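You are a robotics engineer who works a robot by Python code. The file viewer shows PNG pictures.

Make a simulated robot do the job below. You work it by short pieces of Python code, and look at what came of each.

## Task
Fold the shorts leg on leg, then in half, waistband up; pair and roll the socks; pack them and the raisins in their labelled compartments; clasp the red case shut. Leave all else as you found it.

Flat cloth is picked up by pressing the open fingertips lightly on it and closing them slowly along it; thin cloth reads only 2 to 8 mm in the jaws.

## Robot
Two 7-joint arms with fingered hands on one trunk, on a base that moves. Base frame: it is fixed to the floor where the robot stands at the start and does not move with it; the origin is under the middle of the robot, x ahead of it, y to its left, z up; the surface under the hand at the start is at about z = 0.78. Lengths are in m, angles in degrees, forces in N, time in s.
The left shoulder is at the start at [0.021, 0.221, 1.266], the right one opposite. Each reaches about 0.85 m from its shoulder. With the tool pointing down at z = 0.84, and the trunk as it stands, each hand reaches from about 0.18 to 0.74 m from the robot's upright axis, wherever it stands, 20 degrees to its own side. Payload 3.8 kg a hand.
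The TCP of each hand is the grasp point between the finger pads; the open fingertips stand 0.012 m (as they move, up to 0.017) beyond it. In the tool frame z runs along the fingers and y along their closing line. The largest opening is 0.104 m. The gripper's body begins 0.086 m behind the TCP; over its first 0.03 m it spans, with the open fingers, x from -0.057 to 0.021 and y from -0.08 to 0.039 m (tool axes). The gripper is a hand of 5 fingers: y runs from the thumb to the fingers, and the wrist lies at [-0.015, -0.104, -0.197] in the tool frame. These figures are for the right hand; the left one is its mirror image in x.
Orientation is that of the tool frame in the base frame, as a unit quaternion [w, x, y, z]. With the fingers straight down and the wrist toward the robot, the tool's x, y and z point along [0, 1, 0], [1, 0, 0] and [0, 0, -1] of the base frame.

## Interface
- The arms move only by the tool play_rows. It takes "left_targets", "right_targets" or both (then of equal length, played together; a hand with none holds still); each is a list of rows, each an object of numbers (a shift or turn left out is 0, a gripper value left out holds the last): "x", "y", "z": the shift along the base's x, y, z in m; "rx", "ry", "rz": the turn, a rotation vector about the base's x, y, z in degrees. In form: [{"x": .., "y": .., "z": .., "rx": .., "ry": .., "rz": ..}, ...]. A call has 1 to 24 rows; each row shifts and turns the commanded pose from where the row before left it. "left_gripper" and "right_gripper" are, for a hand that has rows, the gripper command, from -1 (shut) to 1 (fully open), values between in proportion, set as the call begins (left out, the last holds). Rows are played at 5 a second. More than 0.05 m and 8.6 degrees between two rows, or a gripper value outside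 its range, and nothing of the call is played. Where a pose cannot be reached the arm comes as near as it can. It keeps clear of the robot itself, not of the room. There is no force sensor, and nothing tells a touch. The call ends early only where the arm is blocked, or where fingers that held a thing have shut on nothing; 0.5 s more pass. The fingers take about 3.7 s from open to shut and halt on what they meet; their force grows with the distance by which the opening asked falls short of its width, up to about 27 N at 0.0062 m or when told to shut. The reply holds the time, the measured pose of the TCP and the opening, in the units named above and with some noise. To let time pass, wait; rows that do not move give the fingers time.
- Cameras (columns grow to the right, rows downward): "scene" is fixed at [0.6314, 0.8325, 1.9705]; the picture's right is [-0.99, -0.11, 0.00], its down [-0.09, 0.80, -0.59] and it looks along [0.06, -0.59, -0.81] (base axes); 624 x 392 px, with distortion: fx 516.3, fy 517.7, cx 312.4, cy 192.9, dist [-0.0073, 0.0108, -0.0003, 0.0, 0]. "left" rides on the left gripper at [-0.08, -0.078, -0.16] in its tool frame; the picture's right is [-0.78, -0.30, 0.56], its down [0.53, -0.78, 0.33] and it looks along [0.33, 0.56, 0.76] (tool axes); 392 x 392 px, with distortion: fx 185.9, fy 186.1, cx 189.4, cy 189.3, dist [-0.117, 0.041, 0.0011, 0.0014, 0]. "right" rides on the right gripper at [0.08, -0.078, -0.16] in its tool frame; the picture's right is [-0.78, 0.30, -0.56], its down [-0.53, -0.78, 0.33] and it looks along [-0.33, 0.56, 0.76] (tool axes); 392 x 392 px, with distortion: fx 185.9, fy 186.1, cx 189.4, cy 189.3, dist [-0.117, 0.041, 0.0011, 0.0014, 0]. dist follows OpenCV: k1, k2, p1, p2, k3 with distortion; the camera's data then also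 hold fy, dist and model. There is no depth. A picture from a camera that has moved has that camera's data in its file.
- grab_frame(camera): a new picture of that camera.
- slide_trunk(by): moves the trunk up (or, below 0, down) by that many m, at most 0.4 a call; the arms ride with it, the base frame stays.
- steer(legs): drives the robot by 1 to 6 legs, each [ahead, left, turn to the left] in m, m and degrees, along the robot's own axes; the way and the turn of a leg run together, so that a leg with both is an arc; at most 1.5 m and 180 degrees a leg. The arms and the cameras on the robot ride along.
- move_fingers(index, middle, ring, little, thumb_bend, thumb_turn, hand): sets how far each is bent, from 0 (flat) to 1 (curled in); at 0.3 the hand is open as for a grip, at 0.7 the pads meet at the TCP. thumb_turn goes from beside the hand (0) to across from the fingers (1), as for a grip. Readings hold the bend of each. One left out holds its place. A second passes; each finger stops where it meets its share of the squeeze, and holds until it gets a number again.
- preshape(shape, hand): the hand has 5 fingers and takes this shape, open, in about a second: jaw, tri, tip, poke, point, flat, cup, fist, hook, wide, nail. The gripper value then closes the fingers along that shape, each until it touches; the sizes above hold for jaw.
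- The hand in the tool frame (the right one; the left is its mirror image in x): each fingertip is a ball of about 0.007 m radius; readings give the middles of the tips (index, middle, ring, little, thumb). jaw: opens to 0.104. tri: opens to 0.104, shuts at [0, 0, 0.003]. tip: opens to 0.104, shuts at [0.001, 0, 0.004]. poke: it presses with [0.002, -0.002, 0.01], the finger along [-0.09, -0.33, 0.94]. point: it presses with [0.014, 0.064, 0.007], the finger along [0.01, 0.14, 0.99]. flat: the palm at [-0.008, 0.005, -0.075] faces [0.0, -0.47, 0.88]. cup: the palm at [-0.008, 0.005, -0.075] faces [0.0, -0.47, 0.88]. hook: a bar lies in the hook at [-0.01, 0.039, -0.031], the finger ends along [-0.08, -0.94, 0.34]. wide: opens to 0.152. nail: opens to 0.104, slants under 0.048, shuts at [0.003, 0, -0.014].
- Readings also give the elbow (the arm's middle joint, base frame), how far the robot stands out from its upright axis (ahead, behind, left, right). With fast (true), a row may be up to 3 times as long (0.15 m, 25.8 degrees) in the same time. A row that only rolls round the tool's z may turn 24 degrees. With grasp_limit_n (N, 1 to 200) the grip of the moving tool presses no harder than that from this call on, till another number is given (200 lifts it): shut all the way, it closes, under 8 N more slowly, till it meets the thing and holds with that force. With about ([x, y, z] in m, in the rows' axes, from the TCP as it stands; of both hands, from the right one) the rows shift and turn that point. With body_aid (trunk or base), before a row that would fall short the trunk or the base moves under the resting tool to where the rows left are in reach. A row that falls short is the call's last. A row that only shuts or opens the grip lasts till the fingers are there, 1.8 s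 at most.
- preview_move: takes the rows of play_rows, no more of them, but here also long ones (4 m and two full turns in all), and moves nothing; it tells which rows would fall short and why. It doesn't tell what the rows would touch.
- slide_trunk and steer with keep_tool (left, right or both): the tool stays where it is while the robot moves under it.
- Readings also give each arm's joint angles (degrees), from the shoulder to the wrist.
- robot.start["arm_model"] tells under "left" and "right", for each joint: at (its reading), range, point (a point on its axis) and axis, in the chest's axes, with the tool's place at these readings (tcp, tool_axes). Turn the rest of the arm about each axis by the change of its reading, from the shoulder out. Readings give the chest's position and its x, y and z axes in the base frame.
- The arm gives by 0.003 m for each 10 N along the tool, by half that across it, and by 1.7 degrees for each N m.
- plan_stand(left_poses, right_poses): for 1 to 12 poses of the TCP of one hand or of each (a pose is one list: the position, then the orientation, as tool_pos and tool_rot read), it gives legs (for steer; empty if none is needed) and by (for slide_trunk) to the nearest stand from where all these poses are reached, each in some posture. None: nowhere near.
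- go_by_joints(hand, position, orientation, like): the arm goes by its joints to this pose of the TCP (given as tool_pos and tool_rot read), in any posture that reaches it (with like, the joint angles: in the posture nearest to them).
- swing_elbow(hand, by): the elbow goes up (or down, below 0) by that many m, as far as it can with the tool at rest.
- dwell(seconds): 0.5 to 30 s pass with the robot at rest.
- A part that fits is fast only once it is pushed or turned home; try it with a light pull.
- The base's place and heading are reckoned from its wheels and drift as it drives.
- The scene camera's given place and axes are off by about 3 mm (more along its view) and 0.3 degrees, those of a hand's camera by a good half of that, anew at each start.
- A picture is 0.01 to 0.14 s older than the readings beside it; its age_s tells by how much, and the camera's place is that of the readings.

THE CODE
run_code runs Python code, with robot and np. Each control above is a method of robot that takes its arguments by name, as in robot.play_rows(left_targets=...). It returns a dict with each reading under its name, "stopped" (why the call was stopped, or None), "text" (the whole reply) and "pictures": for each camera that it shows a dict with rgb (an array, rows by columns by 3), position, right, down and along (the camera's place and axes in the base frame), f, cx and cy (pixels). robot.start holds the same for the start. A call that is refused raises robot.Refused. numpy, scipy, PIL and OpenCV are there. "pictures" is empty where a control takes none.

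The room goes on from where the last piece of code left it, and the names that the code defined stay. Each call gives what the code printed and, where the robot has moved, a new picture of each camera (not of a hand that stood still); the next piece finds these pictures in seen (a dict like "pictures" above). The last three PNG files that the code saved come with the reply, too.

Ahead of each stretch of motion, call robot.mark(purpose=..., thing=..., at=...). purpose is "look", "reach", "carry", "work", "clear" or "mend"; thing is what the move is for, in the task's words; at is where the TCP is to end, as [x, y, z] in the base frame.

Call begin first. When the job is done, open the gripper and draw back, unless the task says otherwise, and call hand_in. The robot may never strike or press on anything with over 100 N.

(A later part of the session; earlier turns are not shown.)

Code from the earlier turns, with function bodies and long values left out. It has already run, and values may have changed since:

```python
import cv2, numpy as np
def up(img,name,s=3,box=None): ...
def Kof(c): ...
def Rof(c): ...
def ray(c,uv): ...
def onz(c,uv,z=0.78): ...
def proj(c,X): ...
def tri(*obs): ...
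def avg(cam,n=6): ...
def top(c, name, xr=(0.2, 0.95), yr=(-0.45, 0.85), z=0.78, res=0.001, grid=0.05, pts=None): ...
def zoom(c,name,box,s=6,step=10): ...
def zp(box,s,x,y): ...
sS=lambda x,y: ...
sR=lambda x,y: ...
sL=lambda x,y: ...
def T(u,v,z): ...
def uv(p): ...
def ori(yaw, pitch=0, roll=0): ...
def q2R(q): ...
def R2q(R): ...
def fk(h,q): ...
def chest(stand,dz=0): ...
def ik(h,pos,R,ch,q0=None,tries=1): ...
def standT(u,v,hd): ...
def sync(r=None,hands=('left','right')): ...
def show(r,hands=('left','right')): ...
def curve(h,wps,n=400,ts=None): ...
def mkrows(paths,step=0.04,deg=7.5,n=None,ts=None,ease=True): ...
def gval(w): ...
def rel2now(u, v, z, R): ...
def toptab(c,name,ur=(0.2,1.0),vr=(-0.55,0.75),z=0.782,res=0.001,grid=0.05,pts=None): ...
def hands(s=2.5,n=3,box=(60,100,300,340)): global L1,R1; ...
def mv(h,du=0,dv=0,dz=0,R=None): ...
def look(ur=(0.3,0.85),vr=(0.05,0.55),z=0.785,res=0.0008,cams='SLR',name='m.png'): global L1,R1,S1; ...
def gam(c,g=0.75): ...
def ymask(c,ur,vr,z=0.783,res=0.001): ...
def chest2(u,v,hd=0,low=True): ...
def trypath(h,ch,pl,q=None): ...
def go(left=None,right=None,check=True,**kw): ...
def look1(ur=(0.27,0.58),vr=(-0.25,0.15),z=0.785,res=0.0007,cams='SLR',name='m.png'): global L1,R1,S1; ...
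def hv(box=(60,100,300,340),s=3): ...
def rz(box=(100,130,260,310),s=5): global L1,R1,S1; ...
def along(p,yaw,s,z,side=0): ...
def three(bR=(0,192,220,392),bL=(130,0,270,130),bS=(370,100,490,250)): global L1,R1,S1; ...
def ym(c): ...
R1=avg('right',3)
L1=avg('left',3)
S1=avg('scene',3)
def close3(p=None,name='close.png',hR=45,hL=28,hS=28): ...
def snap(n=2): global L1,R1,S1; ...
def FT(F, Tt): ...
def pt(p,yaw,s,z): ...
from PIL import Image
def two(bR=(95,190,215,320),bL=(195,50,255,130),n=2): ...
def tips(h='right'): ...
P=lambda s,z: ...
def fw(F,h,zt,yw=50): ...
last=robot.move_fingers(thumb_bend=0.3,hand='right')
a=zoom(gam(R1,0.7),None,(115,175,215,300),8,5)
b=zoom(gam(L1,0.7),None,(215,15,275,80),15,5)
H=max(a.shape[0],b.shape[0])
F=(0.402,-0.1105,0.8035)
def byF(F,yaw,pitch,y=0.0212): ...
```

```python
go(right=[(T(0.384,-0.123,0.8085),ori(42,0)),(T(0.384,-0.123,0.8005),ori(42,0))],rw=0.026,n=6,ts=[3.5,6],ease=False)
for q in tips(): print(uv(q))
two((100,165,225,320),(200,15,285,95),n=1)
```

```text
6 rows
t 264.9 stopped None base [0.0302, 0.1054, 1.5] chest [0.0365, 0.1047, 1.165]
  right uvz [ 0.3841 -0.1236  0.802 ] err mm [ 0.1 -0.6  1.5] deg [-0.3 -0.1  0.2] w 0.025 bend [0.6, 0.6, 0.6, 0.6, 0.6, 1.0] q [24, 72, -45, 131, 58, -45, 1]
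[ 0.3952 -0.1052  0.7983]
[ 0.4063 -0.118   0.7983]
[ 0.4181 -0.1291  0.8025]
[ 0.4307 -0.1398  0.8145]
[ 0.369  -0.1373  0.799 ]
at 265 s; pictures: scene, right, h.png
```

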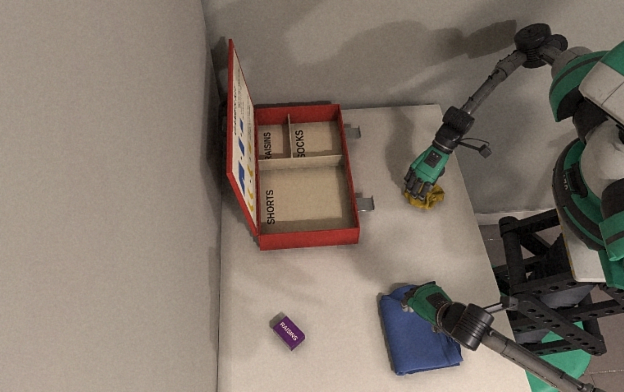

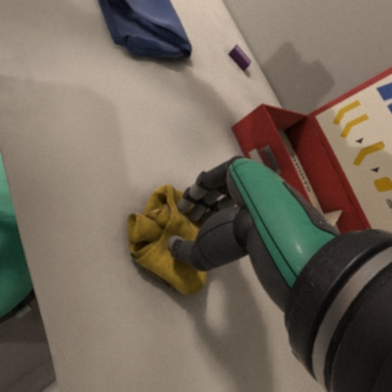

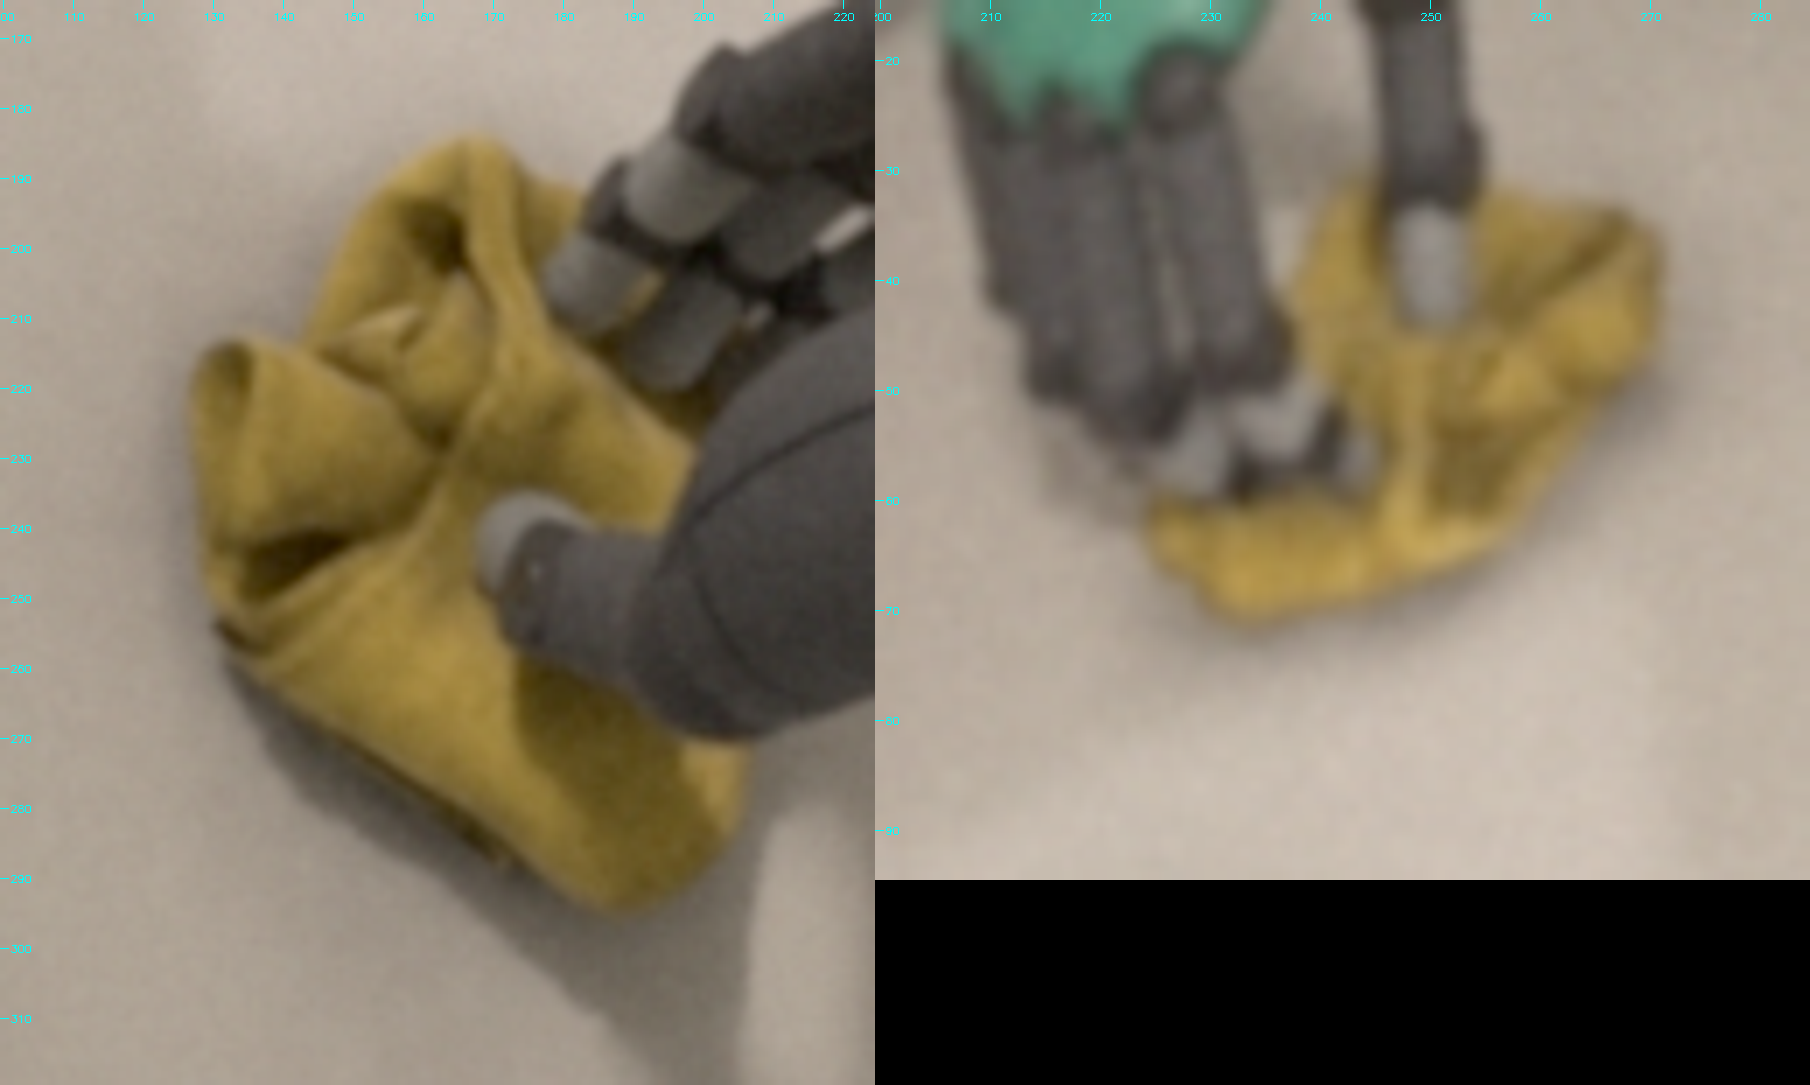

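```python
p=(T(0.384,-0.123,0.7972),ori(42,0))
go(right=[p,p],rw=0,n=6,ts=[1,6],ease=False,quiet=True)
go(right=[(T(0.393,-0.115,0.822),ori(42,8)),(T(0.401,-0.107,0.843),ori(42,25))],n=5)
two((100,175,225,320),(200,15,285,95),n=1)
```

```text
5 rows
t 268.6 stopped None base [0.0302, 0.1054, 1.6] chest [0.0366, 0.1044, 1.1651]
  right uvz [ 0.4005 -0.1082  0.8442] err mm [-0.5 -1.2  1.2] deg [-0.1 -0.2 -0.1] w 0.0 bend [0.7, 0.71, 0.72, 0.72, 0.66, 1.0] q [14, 84, -44, 133, 60, -6, -1]
at 271 s; pictures: scene, right, h.png
```

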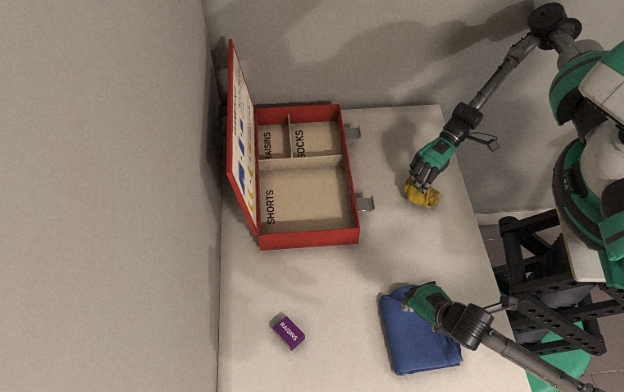

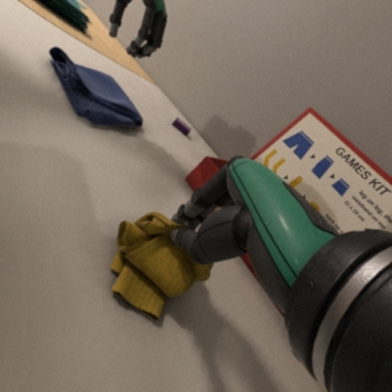

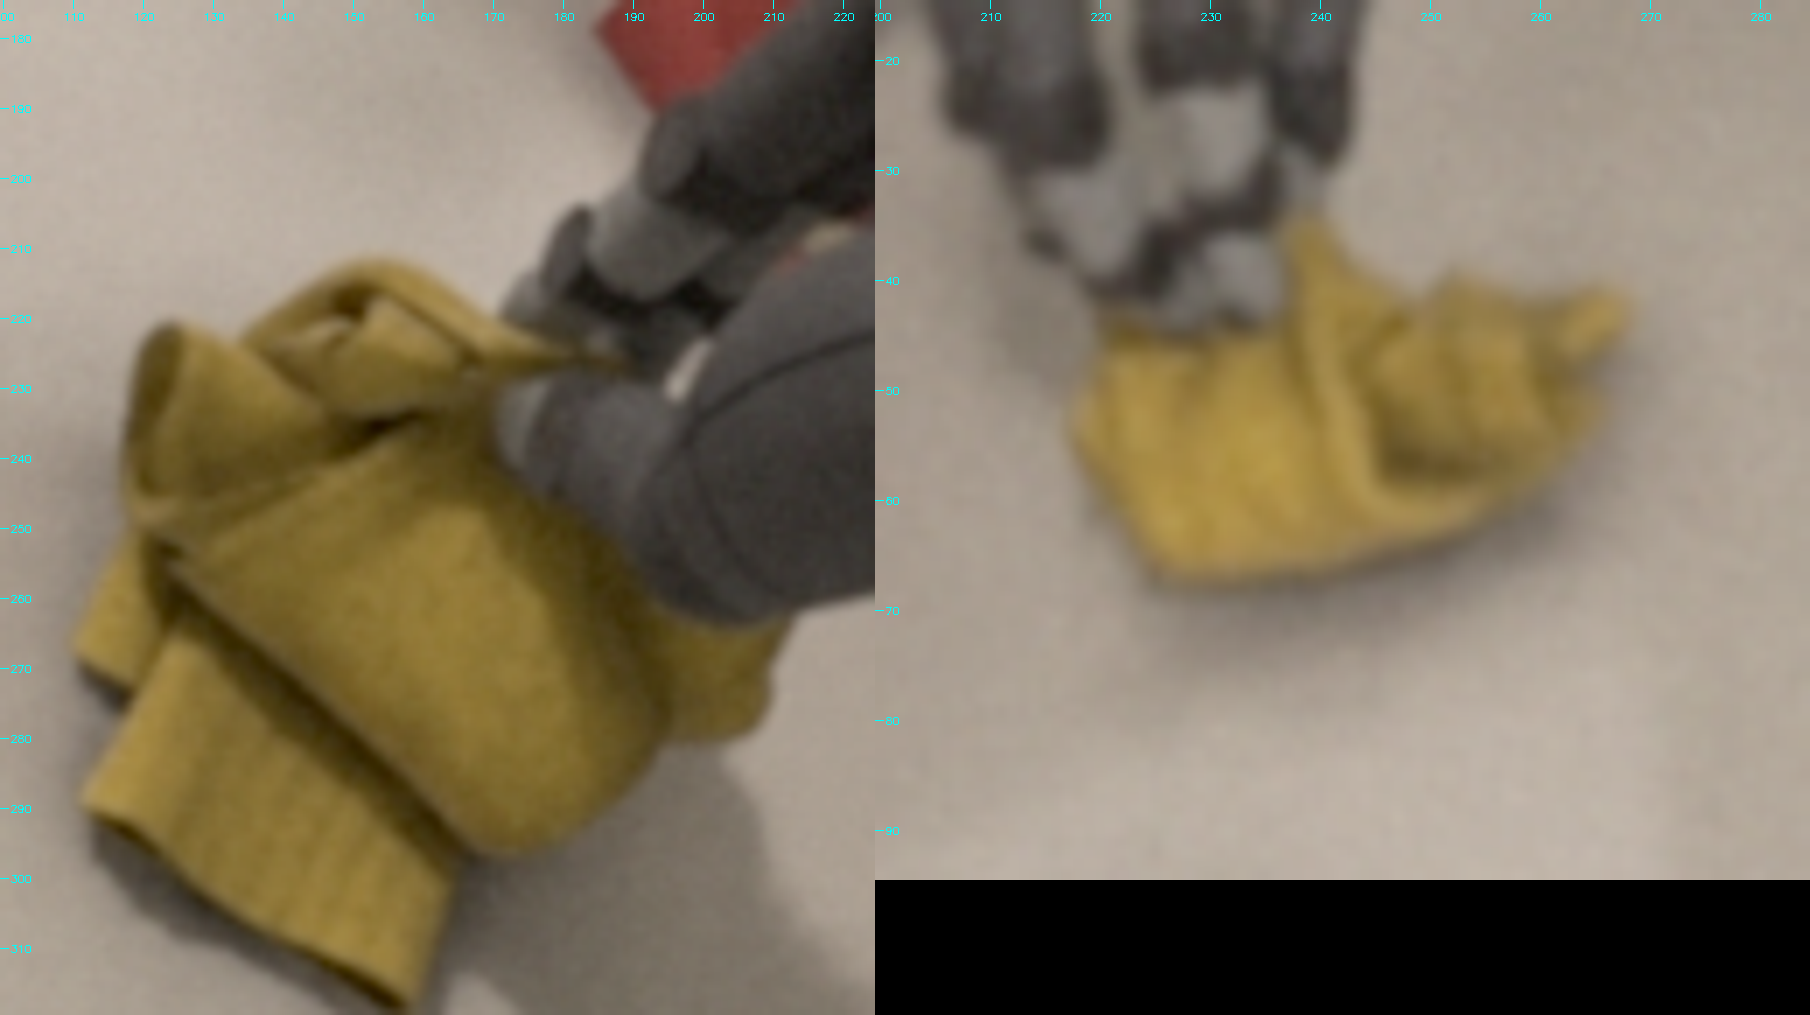

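```python
last=robot.swing_elbow(hand='right',by=-0.12); show(last,['right']); print(uv(np.array(last['right_elbow'])))
two((100,175,225,330),(200,15,285,95),n=1)
for nm,a in (('ridge near',(125,255)),('ridge far',(168,296)),('A cuff near',(112,289)),('A cuff far',(158,318)),('B cuff near',(110,268))):
    print(nm,[ (uv(onz(R1,a,z)).round(3).tolist()) for z in (0.78,0.79,0.80,0.81)])
for a in ((225,67),(252,62),(268,42)): print(a,uv(onz(L1,(a[0]+5.5,a[1]),0.787)))
```

```text
t 273.8 stopped None base [0.0302, 0.1054, 1.5] chest [0.0362, 0.1046, 1.1661]
  right uvz [ 0.4002 -0.1073  0.8436] err mm [-0.8 -0.3  0.6] deg [ 0.1 -0.2 -0.1] w 0.0 bend [0.7, 0.7, 0.72, 0.72, 0.67, 1.0] q [-19, 56, -2, 132, 75, -32, -33]
[-0.0278 -0.3592  1.0001]
ridge near [[0.364, -0.098, 0.78], [0.358, -0.1, 0.79], [0.351, -0.102, 0.8], [0.344, -0.105, 0.81]]
ridge far [[0.387, -0.158, 0.78], [0.379, -0.157, 0.79], [0.371, -0.156, 0.8], [0.363, -0.155, 0.81]]
A cuff near [[0.336, -0.122, 0.78], [0.33, -0.123, 0.79], [0.325, -0.124, 0.8], [0.32, -0.125, 0.81]]
A cuff far [[0.363, -0.168, 0.78], [0.356, -0.166, 0.79], [0.35, -0.165, 0.8], [0.343, -0.163, 0.81]]
B cuff near [[0.343, -0.104, 0.78], [0.337, -0.106, 0.79], [0.331, -0.108, 0.8], [0.326, -0.11, 0.81]]
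(225, 67) [ 0.4367 -0.1243  0.787 ]
(252, 62) [ 0.3779 -0.0879  0.787 ]
(268, 42) [ 0.3339 -0.1233  0.787 ]
at 274 s; pictures: scene, h.png
```

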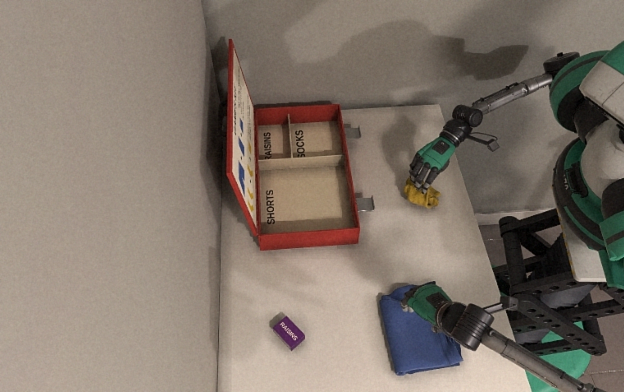

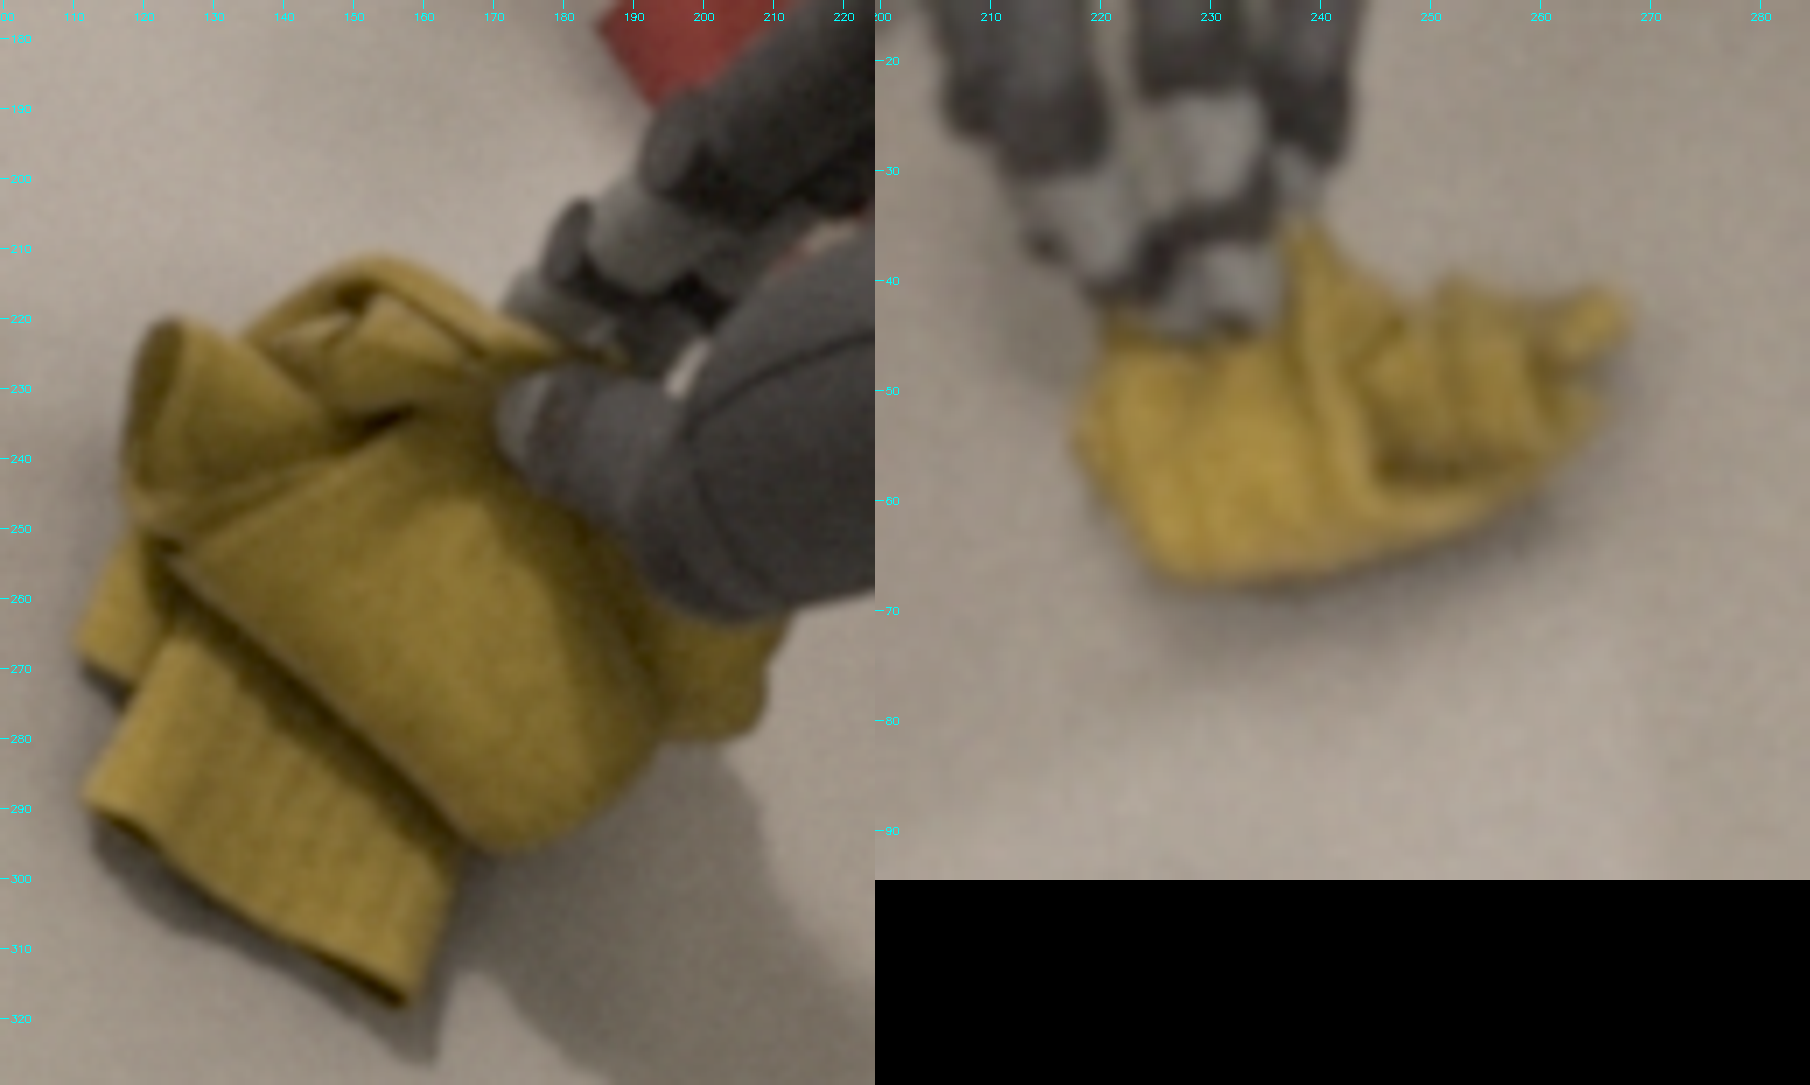

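```python
go(right=[(T(0.396,-0.110,0.860),ori(35,48))],n=4)
two((100,175,225,330),(200,5,285,85),n=1)
```

```text
4 rows
t 275.3 stopped None base [0.0302, 0.1054, 1.5] chest [0.0367, 0.1044, 1.1661]
  right uvz [ 0.3959 -0.1112  0.8609] err mm [-0.1 -1.2  0.9] deg [-0.2 -0.2 -0.5] w 0.0 bend [0.69, 0.71, 0.72, 0.72, 0.67, 1.0] q [-32, 31, 7, 130, 111, -30, -85]
at 275 s; pictures: scene, right, h.png
```

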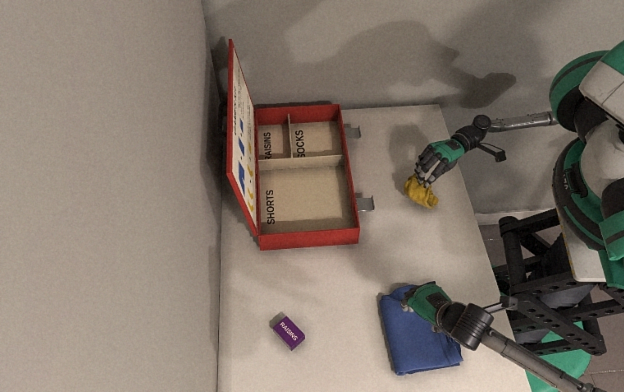

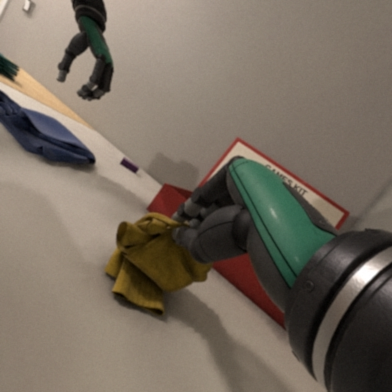

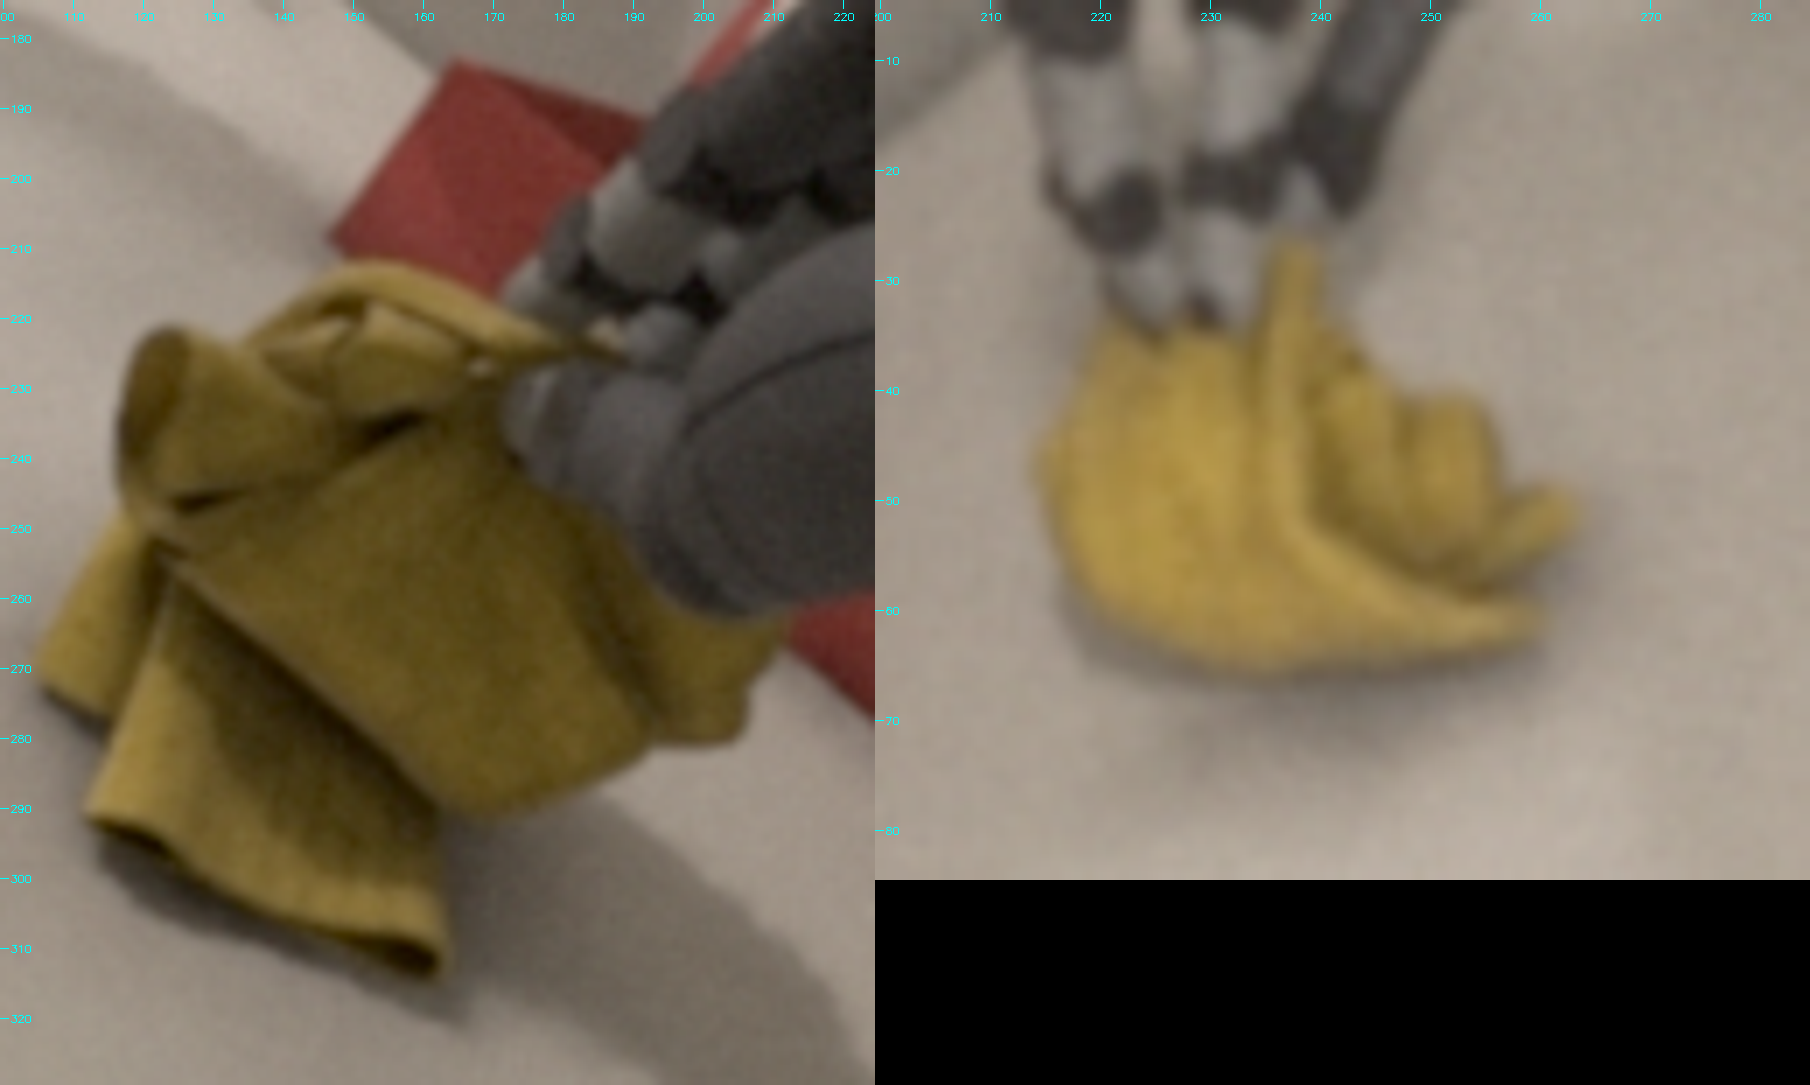

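```python
for nm,a in (('ridge near',(124,254)),('ridge far',(166,292)),('A cuff near',(112,291)),('A cuff far',(163,314)),('B cuff near',(105,271)),('loop',(123,222)),('bend',(153,212))):
    print(nm,[ (uv(onz(R1,a,z)).round(3).tolist(),(proj(L1,onz(R1,a,z))[0]-[5.5,0]).round(0).tolist()) for z in (0.78,0.79,0.80,0.81,0.825)])
toptab(gam(S1),'m.png',(0.3,0.54),(-0.22,0.04),0.79,0.0004,0.02)
```

```text
ridge near [([0.405, -0.073, 0.78], [243.0, 75.0]), ([0.39, -0.078, 0.79], [247.0, 66.0]), ([0.374, -0.084, 0.8], [252.0, 57.0]), ([0.36, -0.089, 0.81], [257.0, 48.0]), ([0.337, -0.097, 0.825], [266.0, 32.0])]
ridge far [([0.41, -0.139, 0.78], [235.0, 60.0]), ([0.395, -0.139, 0.79], [240.0, 53.0]), ([0.379, -0.14, 0.8], [245.0, 45.0]), ([0.364, -0.14, 0.81], [250.0, 37.0]), ([0.341, -0.14, 0.825], [259.0, 23.0])]
A cuff near [([0.352, -0.103, 0.78], [263.0, 54.0]), ([0.341, -0.106, 0.79], [267.0, 47.0]), ([0.33, -0.109, 0.8], [271.0, 38.0]), ([0.319, -0.112, 0.81], [275.0, 30.0]), ([0.302, -0.116, 0.825], [282.0, 15.0])]
A cuff far [([0.38, -0.151, 0.78], [246.0, 50.0]), ([0.367, -0.15, 0.79], [250.0, 43.0]), ([0.354, -0.15, 0.8], [255.0, 36.0]), ([0.34, -0.149, 0.81], [260.0, 28.0]), ([0.321, -0.148, 0.825], [268.0, 15.0])]
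B cuff near [([0.362, -0.082, 0.78], [261.0, 62.0]), ([0.35, -0.087, 0.79], [264.0, 54.0]), ([0.338, -0.091, 0.8], [269.0, 45.0]), ([0.327, -0.096, 0.81], [273.0, 36.0]), ([0.309, -0.103, 0.825], [280.0, 21.0])]
loop [([0.461, -0.02, 0.78], [223.0, 102.0]), ([0.442, -0.03, 0.79], [229.0, 92.0]), ([0.422, -0.039, 0.8], [235.0, 81.0]), ([0.403, -0.049, 0.81], [241.0, 70.0]), ([0.374, -0.063, 0.825], [251.0, 52.0])]
bend [([0.595, -0.003, 0.78], [175.0, 132.0]), ([0.565, -0.014, 0.79], [183.0, 121.0]), ([0.535, -0.024, 0.8], [191.0, 110.0]), ([0.505, -0.035, 0.81], [199.0, 98.0]), ([0.461, -0.051, 0.825], [213.0, 78.0])]
at 275 s; pictures: m.png
```

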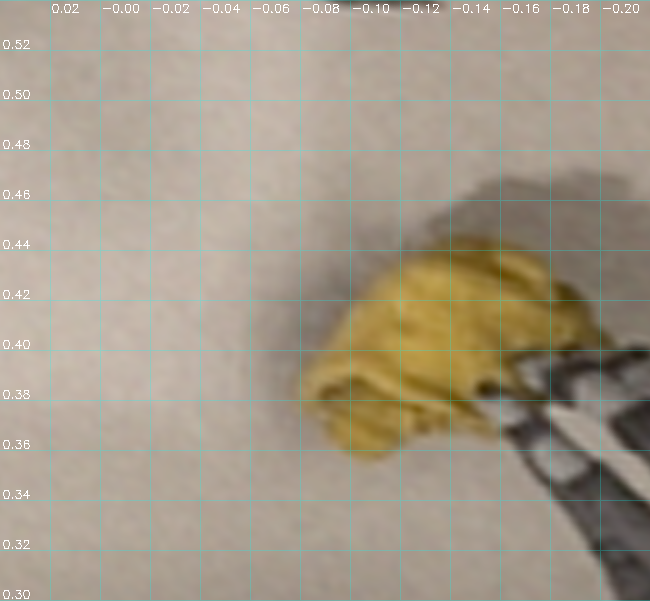

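```python
go(right=[(T(0.412,-0.101,0.851),ori(33,50)),(T(0.420,-0.096,0.845),ori(33,50))],n=4)
two((100,175,225,330),(200,15,285,95),n=1)
print(uv(tips()[0]))
```

```text
4 rows
t 276.6 stopped None base [0.0302, 0.1054, 1.5] chest [0.0364, 0.1046, 1.1661]
  right uvz [ 0.4204 -0.0968  0.845 ] err mm [ 0.4 -0.8  0. ] deg [-0.1 -0.  -0.2] w 0.0 bend [0.69, 0.71, 0.72, 0.72, 0.67, 1.0] q [-26, 27, 1, 125, 109, -29, -88]
[ 0.4222 -0.0883  0.845 ]
at 277 s; pictures: scene, right, h.png
```

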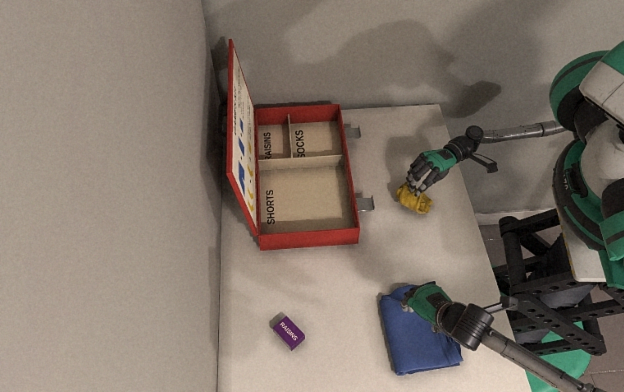

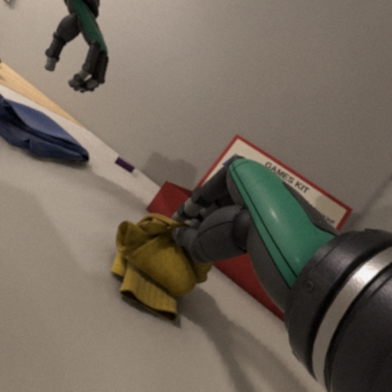

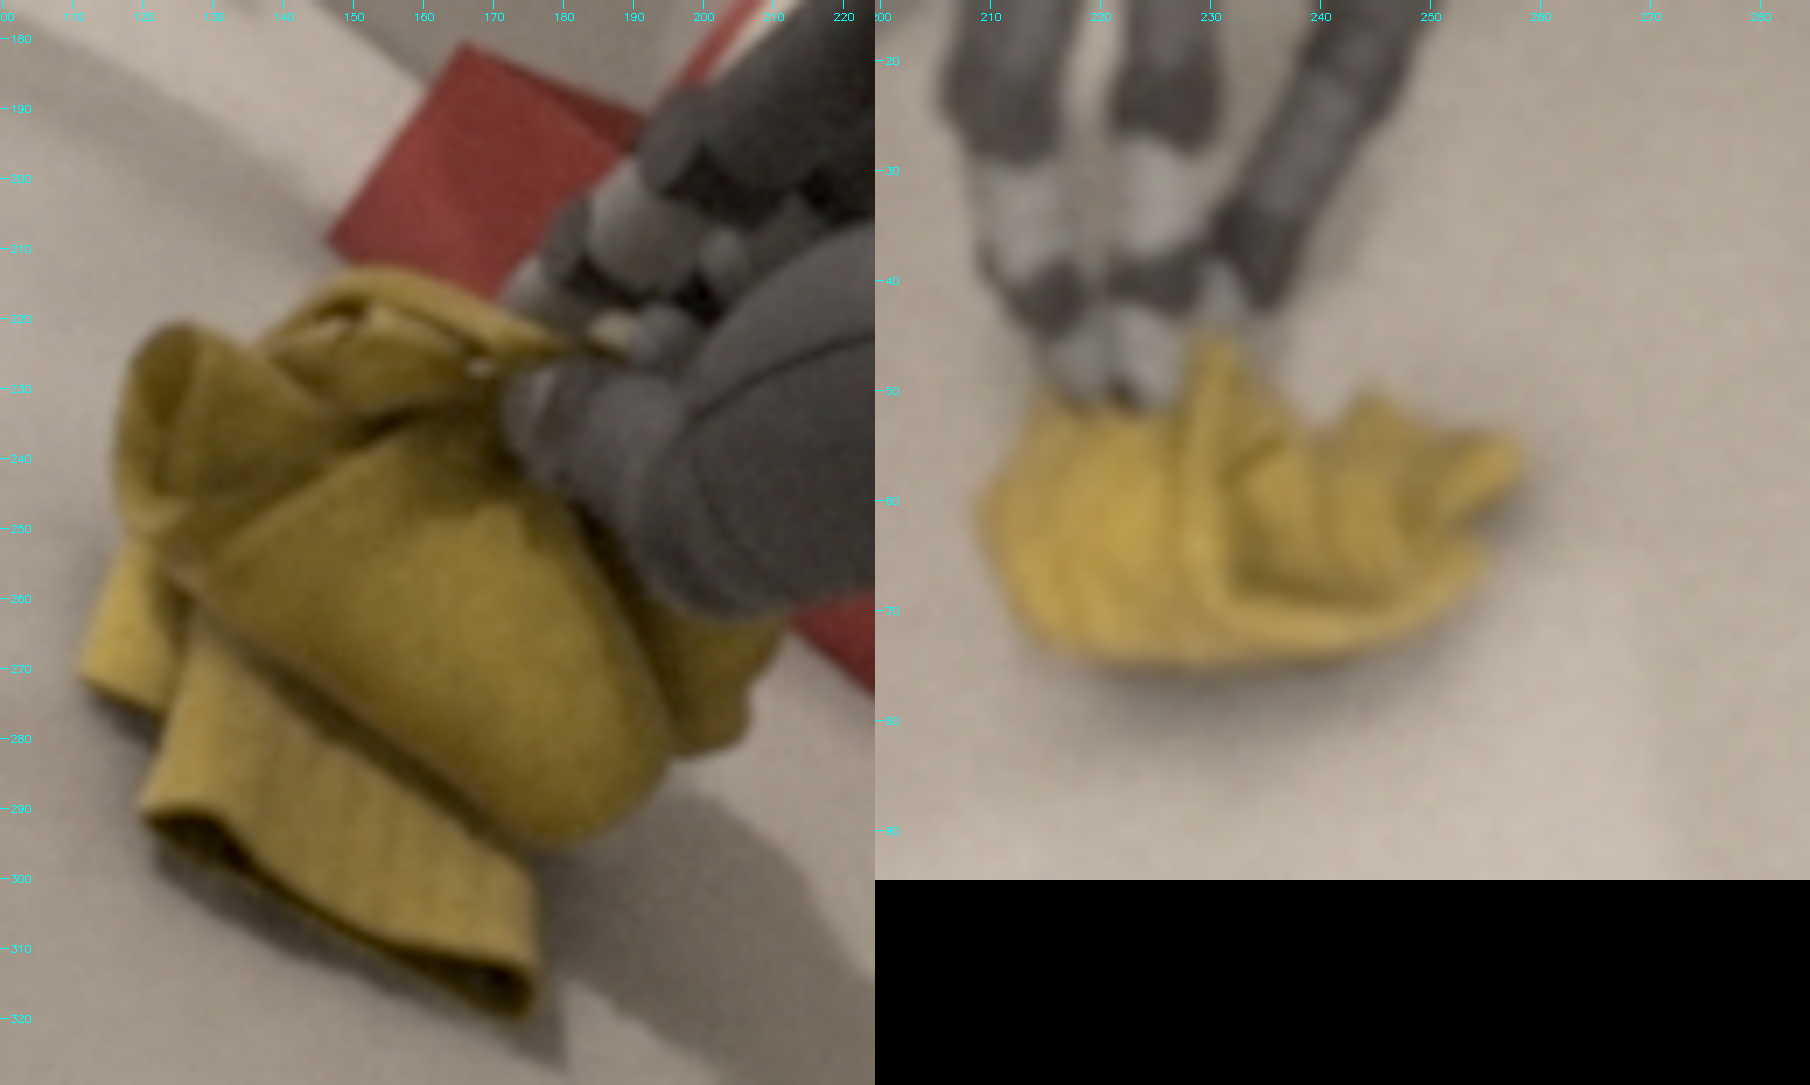

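```python
for nm,a in (('ridge near',(127,258)),('ridge far',(176,296)),('A cuff near',(120,291)),('A cuff far',(175,320)),('B cuff near',(111,271))):
    print(nm,[ (uv(onz(R1,a,z)).round(3).tolist(),(proj(L1,onz(R1,a,z))[0]-[5.5,0]).round(0).tolist()) for z in (0.78,0.786,0.792,0.80)])
toptab(gam(S1),'m.png',(0.3,0.54),(-0.22,0.04),0.79,0.0004,0.02)
```

```text
ridge near [([0.407, -0.07, 0.78], [242.0, 76.0]), ([0.397, -0.073, 0.786], [245.0, 71.0]), ([0.388, -0.076, 0.792], [248.0, 65.0]), ([0.375, -0.08, 0.8], [253.0, 58.0])]
ridge far [([0.417, -0.134, 0.78], [233.0, 63.0]), ([0.407, -0.133, 0.786], [236.0, 58.0]), ([0.396, -0.132, 0.792], [239.0, 54.0]), ([0.383, -0.132, 0.8], [244.0, 48.0])]
A cuff near [([0.365, -0.094, 0.78], [258.0, 60.0]), ([0.358, -0.096, 0.786], [260.0, 55.0]), ([0.351, -0.097, 0.792], [263.0, 51.0]), ([0.341, -0.1, 0.8], [266.0, 44.0])]
A cuff far [([0.387, -0.144, 0.78], [244.0, 54.0]), ([0.378, -0.143, 0.786], [247.0, 49.0]), ([0.37, -0.142, 0.792], [250.0, 45.0]), ([0.358, -0.14, 0.8], [254.0, 39.0])]
B cuff near [([0.375, -0.075, 0.78], [256.0, 67.0]), ([0.367, -0.078, 0.786], [258.0, 62.0]), ([0.359, -0.08, 0.792], [261.0, 57.0]), ([0.348, -0.084, 0.8], [265.0, 50.0])]
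at 277 s; pictures: m.png
```

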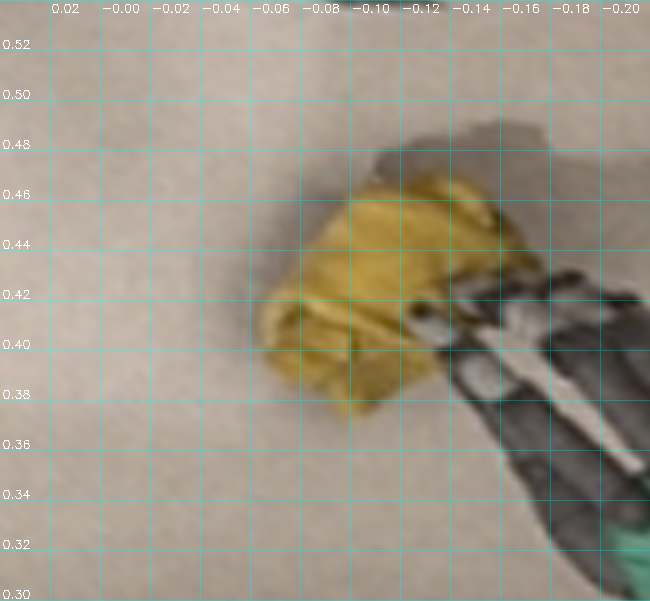

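```python
go(right=[(T(0.452,-0.074,0.851),ori(52,61))],n=5,quiet=True)
go(right=[(T(0.446,-0.080,0.845),ori(52,61)),(T(0.420,-0.105,0.844),ori(52,61))],n=5)
two((100,175,225,330),(195,25,280,105),n=1)
```

```text
5 rows
t 279.6 stopped None base [0.0302, 0.1054, 1.6] chest [0.0363, 0.1047, 1.1665]
  right uvz [ 0.4199 -0.1055  0.8445] err mm [-0.1 -0.5  0.5] deg [-0.2 -0.  -0.4] w 0.0 bend [0.69, 0.71, 0.72, 0.72, 0.68, 1.0] q [-14, 25, 4, 106, 127, -59, -101]
at 280 s; pictures: scene, right, h.png
```

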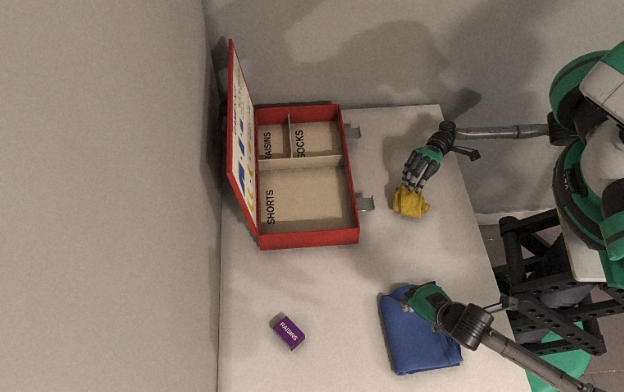

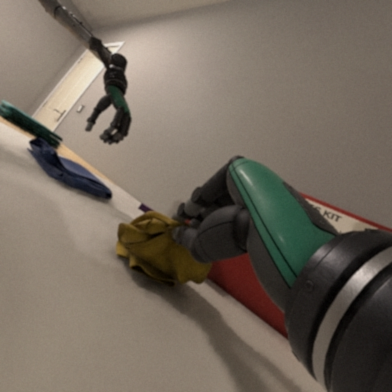

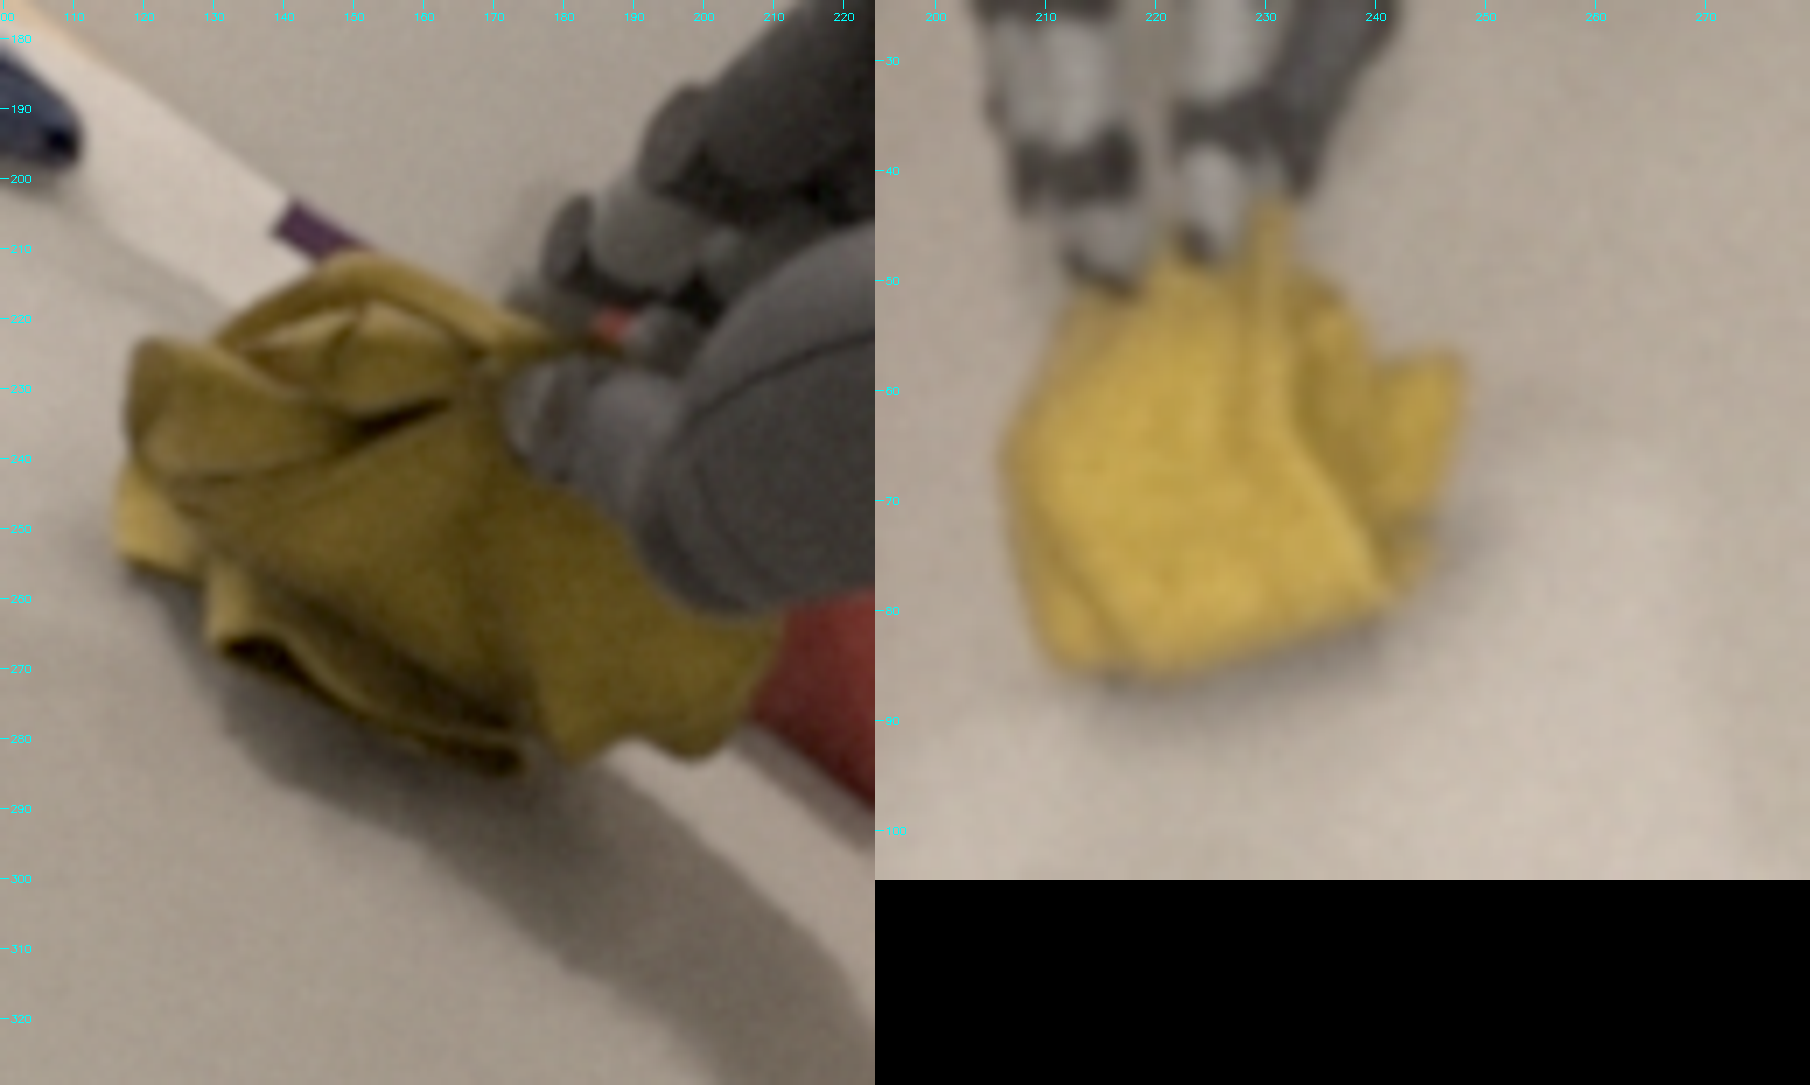

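```python
for nm,a in (('A cuff near',(130,267)),('A cuff far',(174,285)),('B cuff near',(117,254))):
    print(nm,[ (uv(onz(R1,a,z)).round(3).tolist()) for z in (0.78,0.786)])
for a in ((211,85),(221,86),(241,79)): print(a,uv(onz(L1,(a[0]+5.5,a[1]),0.787)))
go(right=[(T(0.410,-0.115,0.832),ori(52,57)),(T(0.403,-0.123,0.812),ori(52,49))],n=5)
two((100,175,225,300),(195,25,280,105),n=1)
```

```text
A cuff near [[0.4, -0.089, 0.78], [0.388, -0.098, 0.786]]
A cuff far [[0.446, -0.12, 0.78], [0.429, -0.126, 0.786]]
B cuff near [[0.398, -0.068, 0.78], [0.386, -0.078, 0.786]]
(211, 85) [ 0.4799 -0.0879  0.787 ]
(221, 86) [ 0.4569 -0.0651  0.787 ]
(241, 79) [ 0.4108 -0.0529  0.787 ]
5 rows
t 281.1 stopped None base [0.0302, 0.1054, 1.5] chest [0.0364, 0.1047, 1.1663]
  right uvz [ 0.4029 -0.1239  0.812 ] err mm [-0.1 -0.9  0. ] deg [-0.  -0.3 -0.3] w 0.0 bend [0.69, 0.71, 0.72, 0.72, 0.68, 1.0] q [-17, 32, 4, 108, 121, -54, -96]
at 281 s; pictures: scene, right, h.png
```

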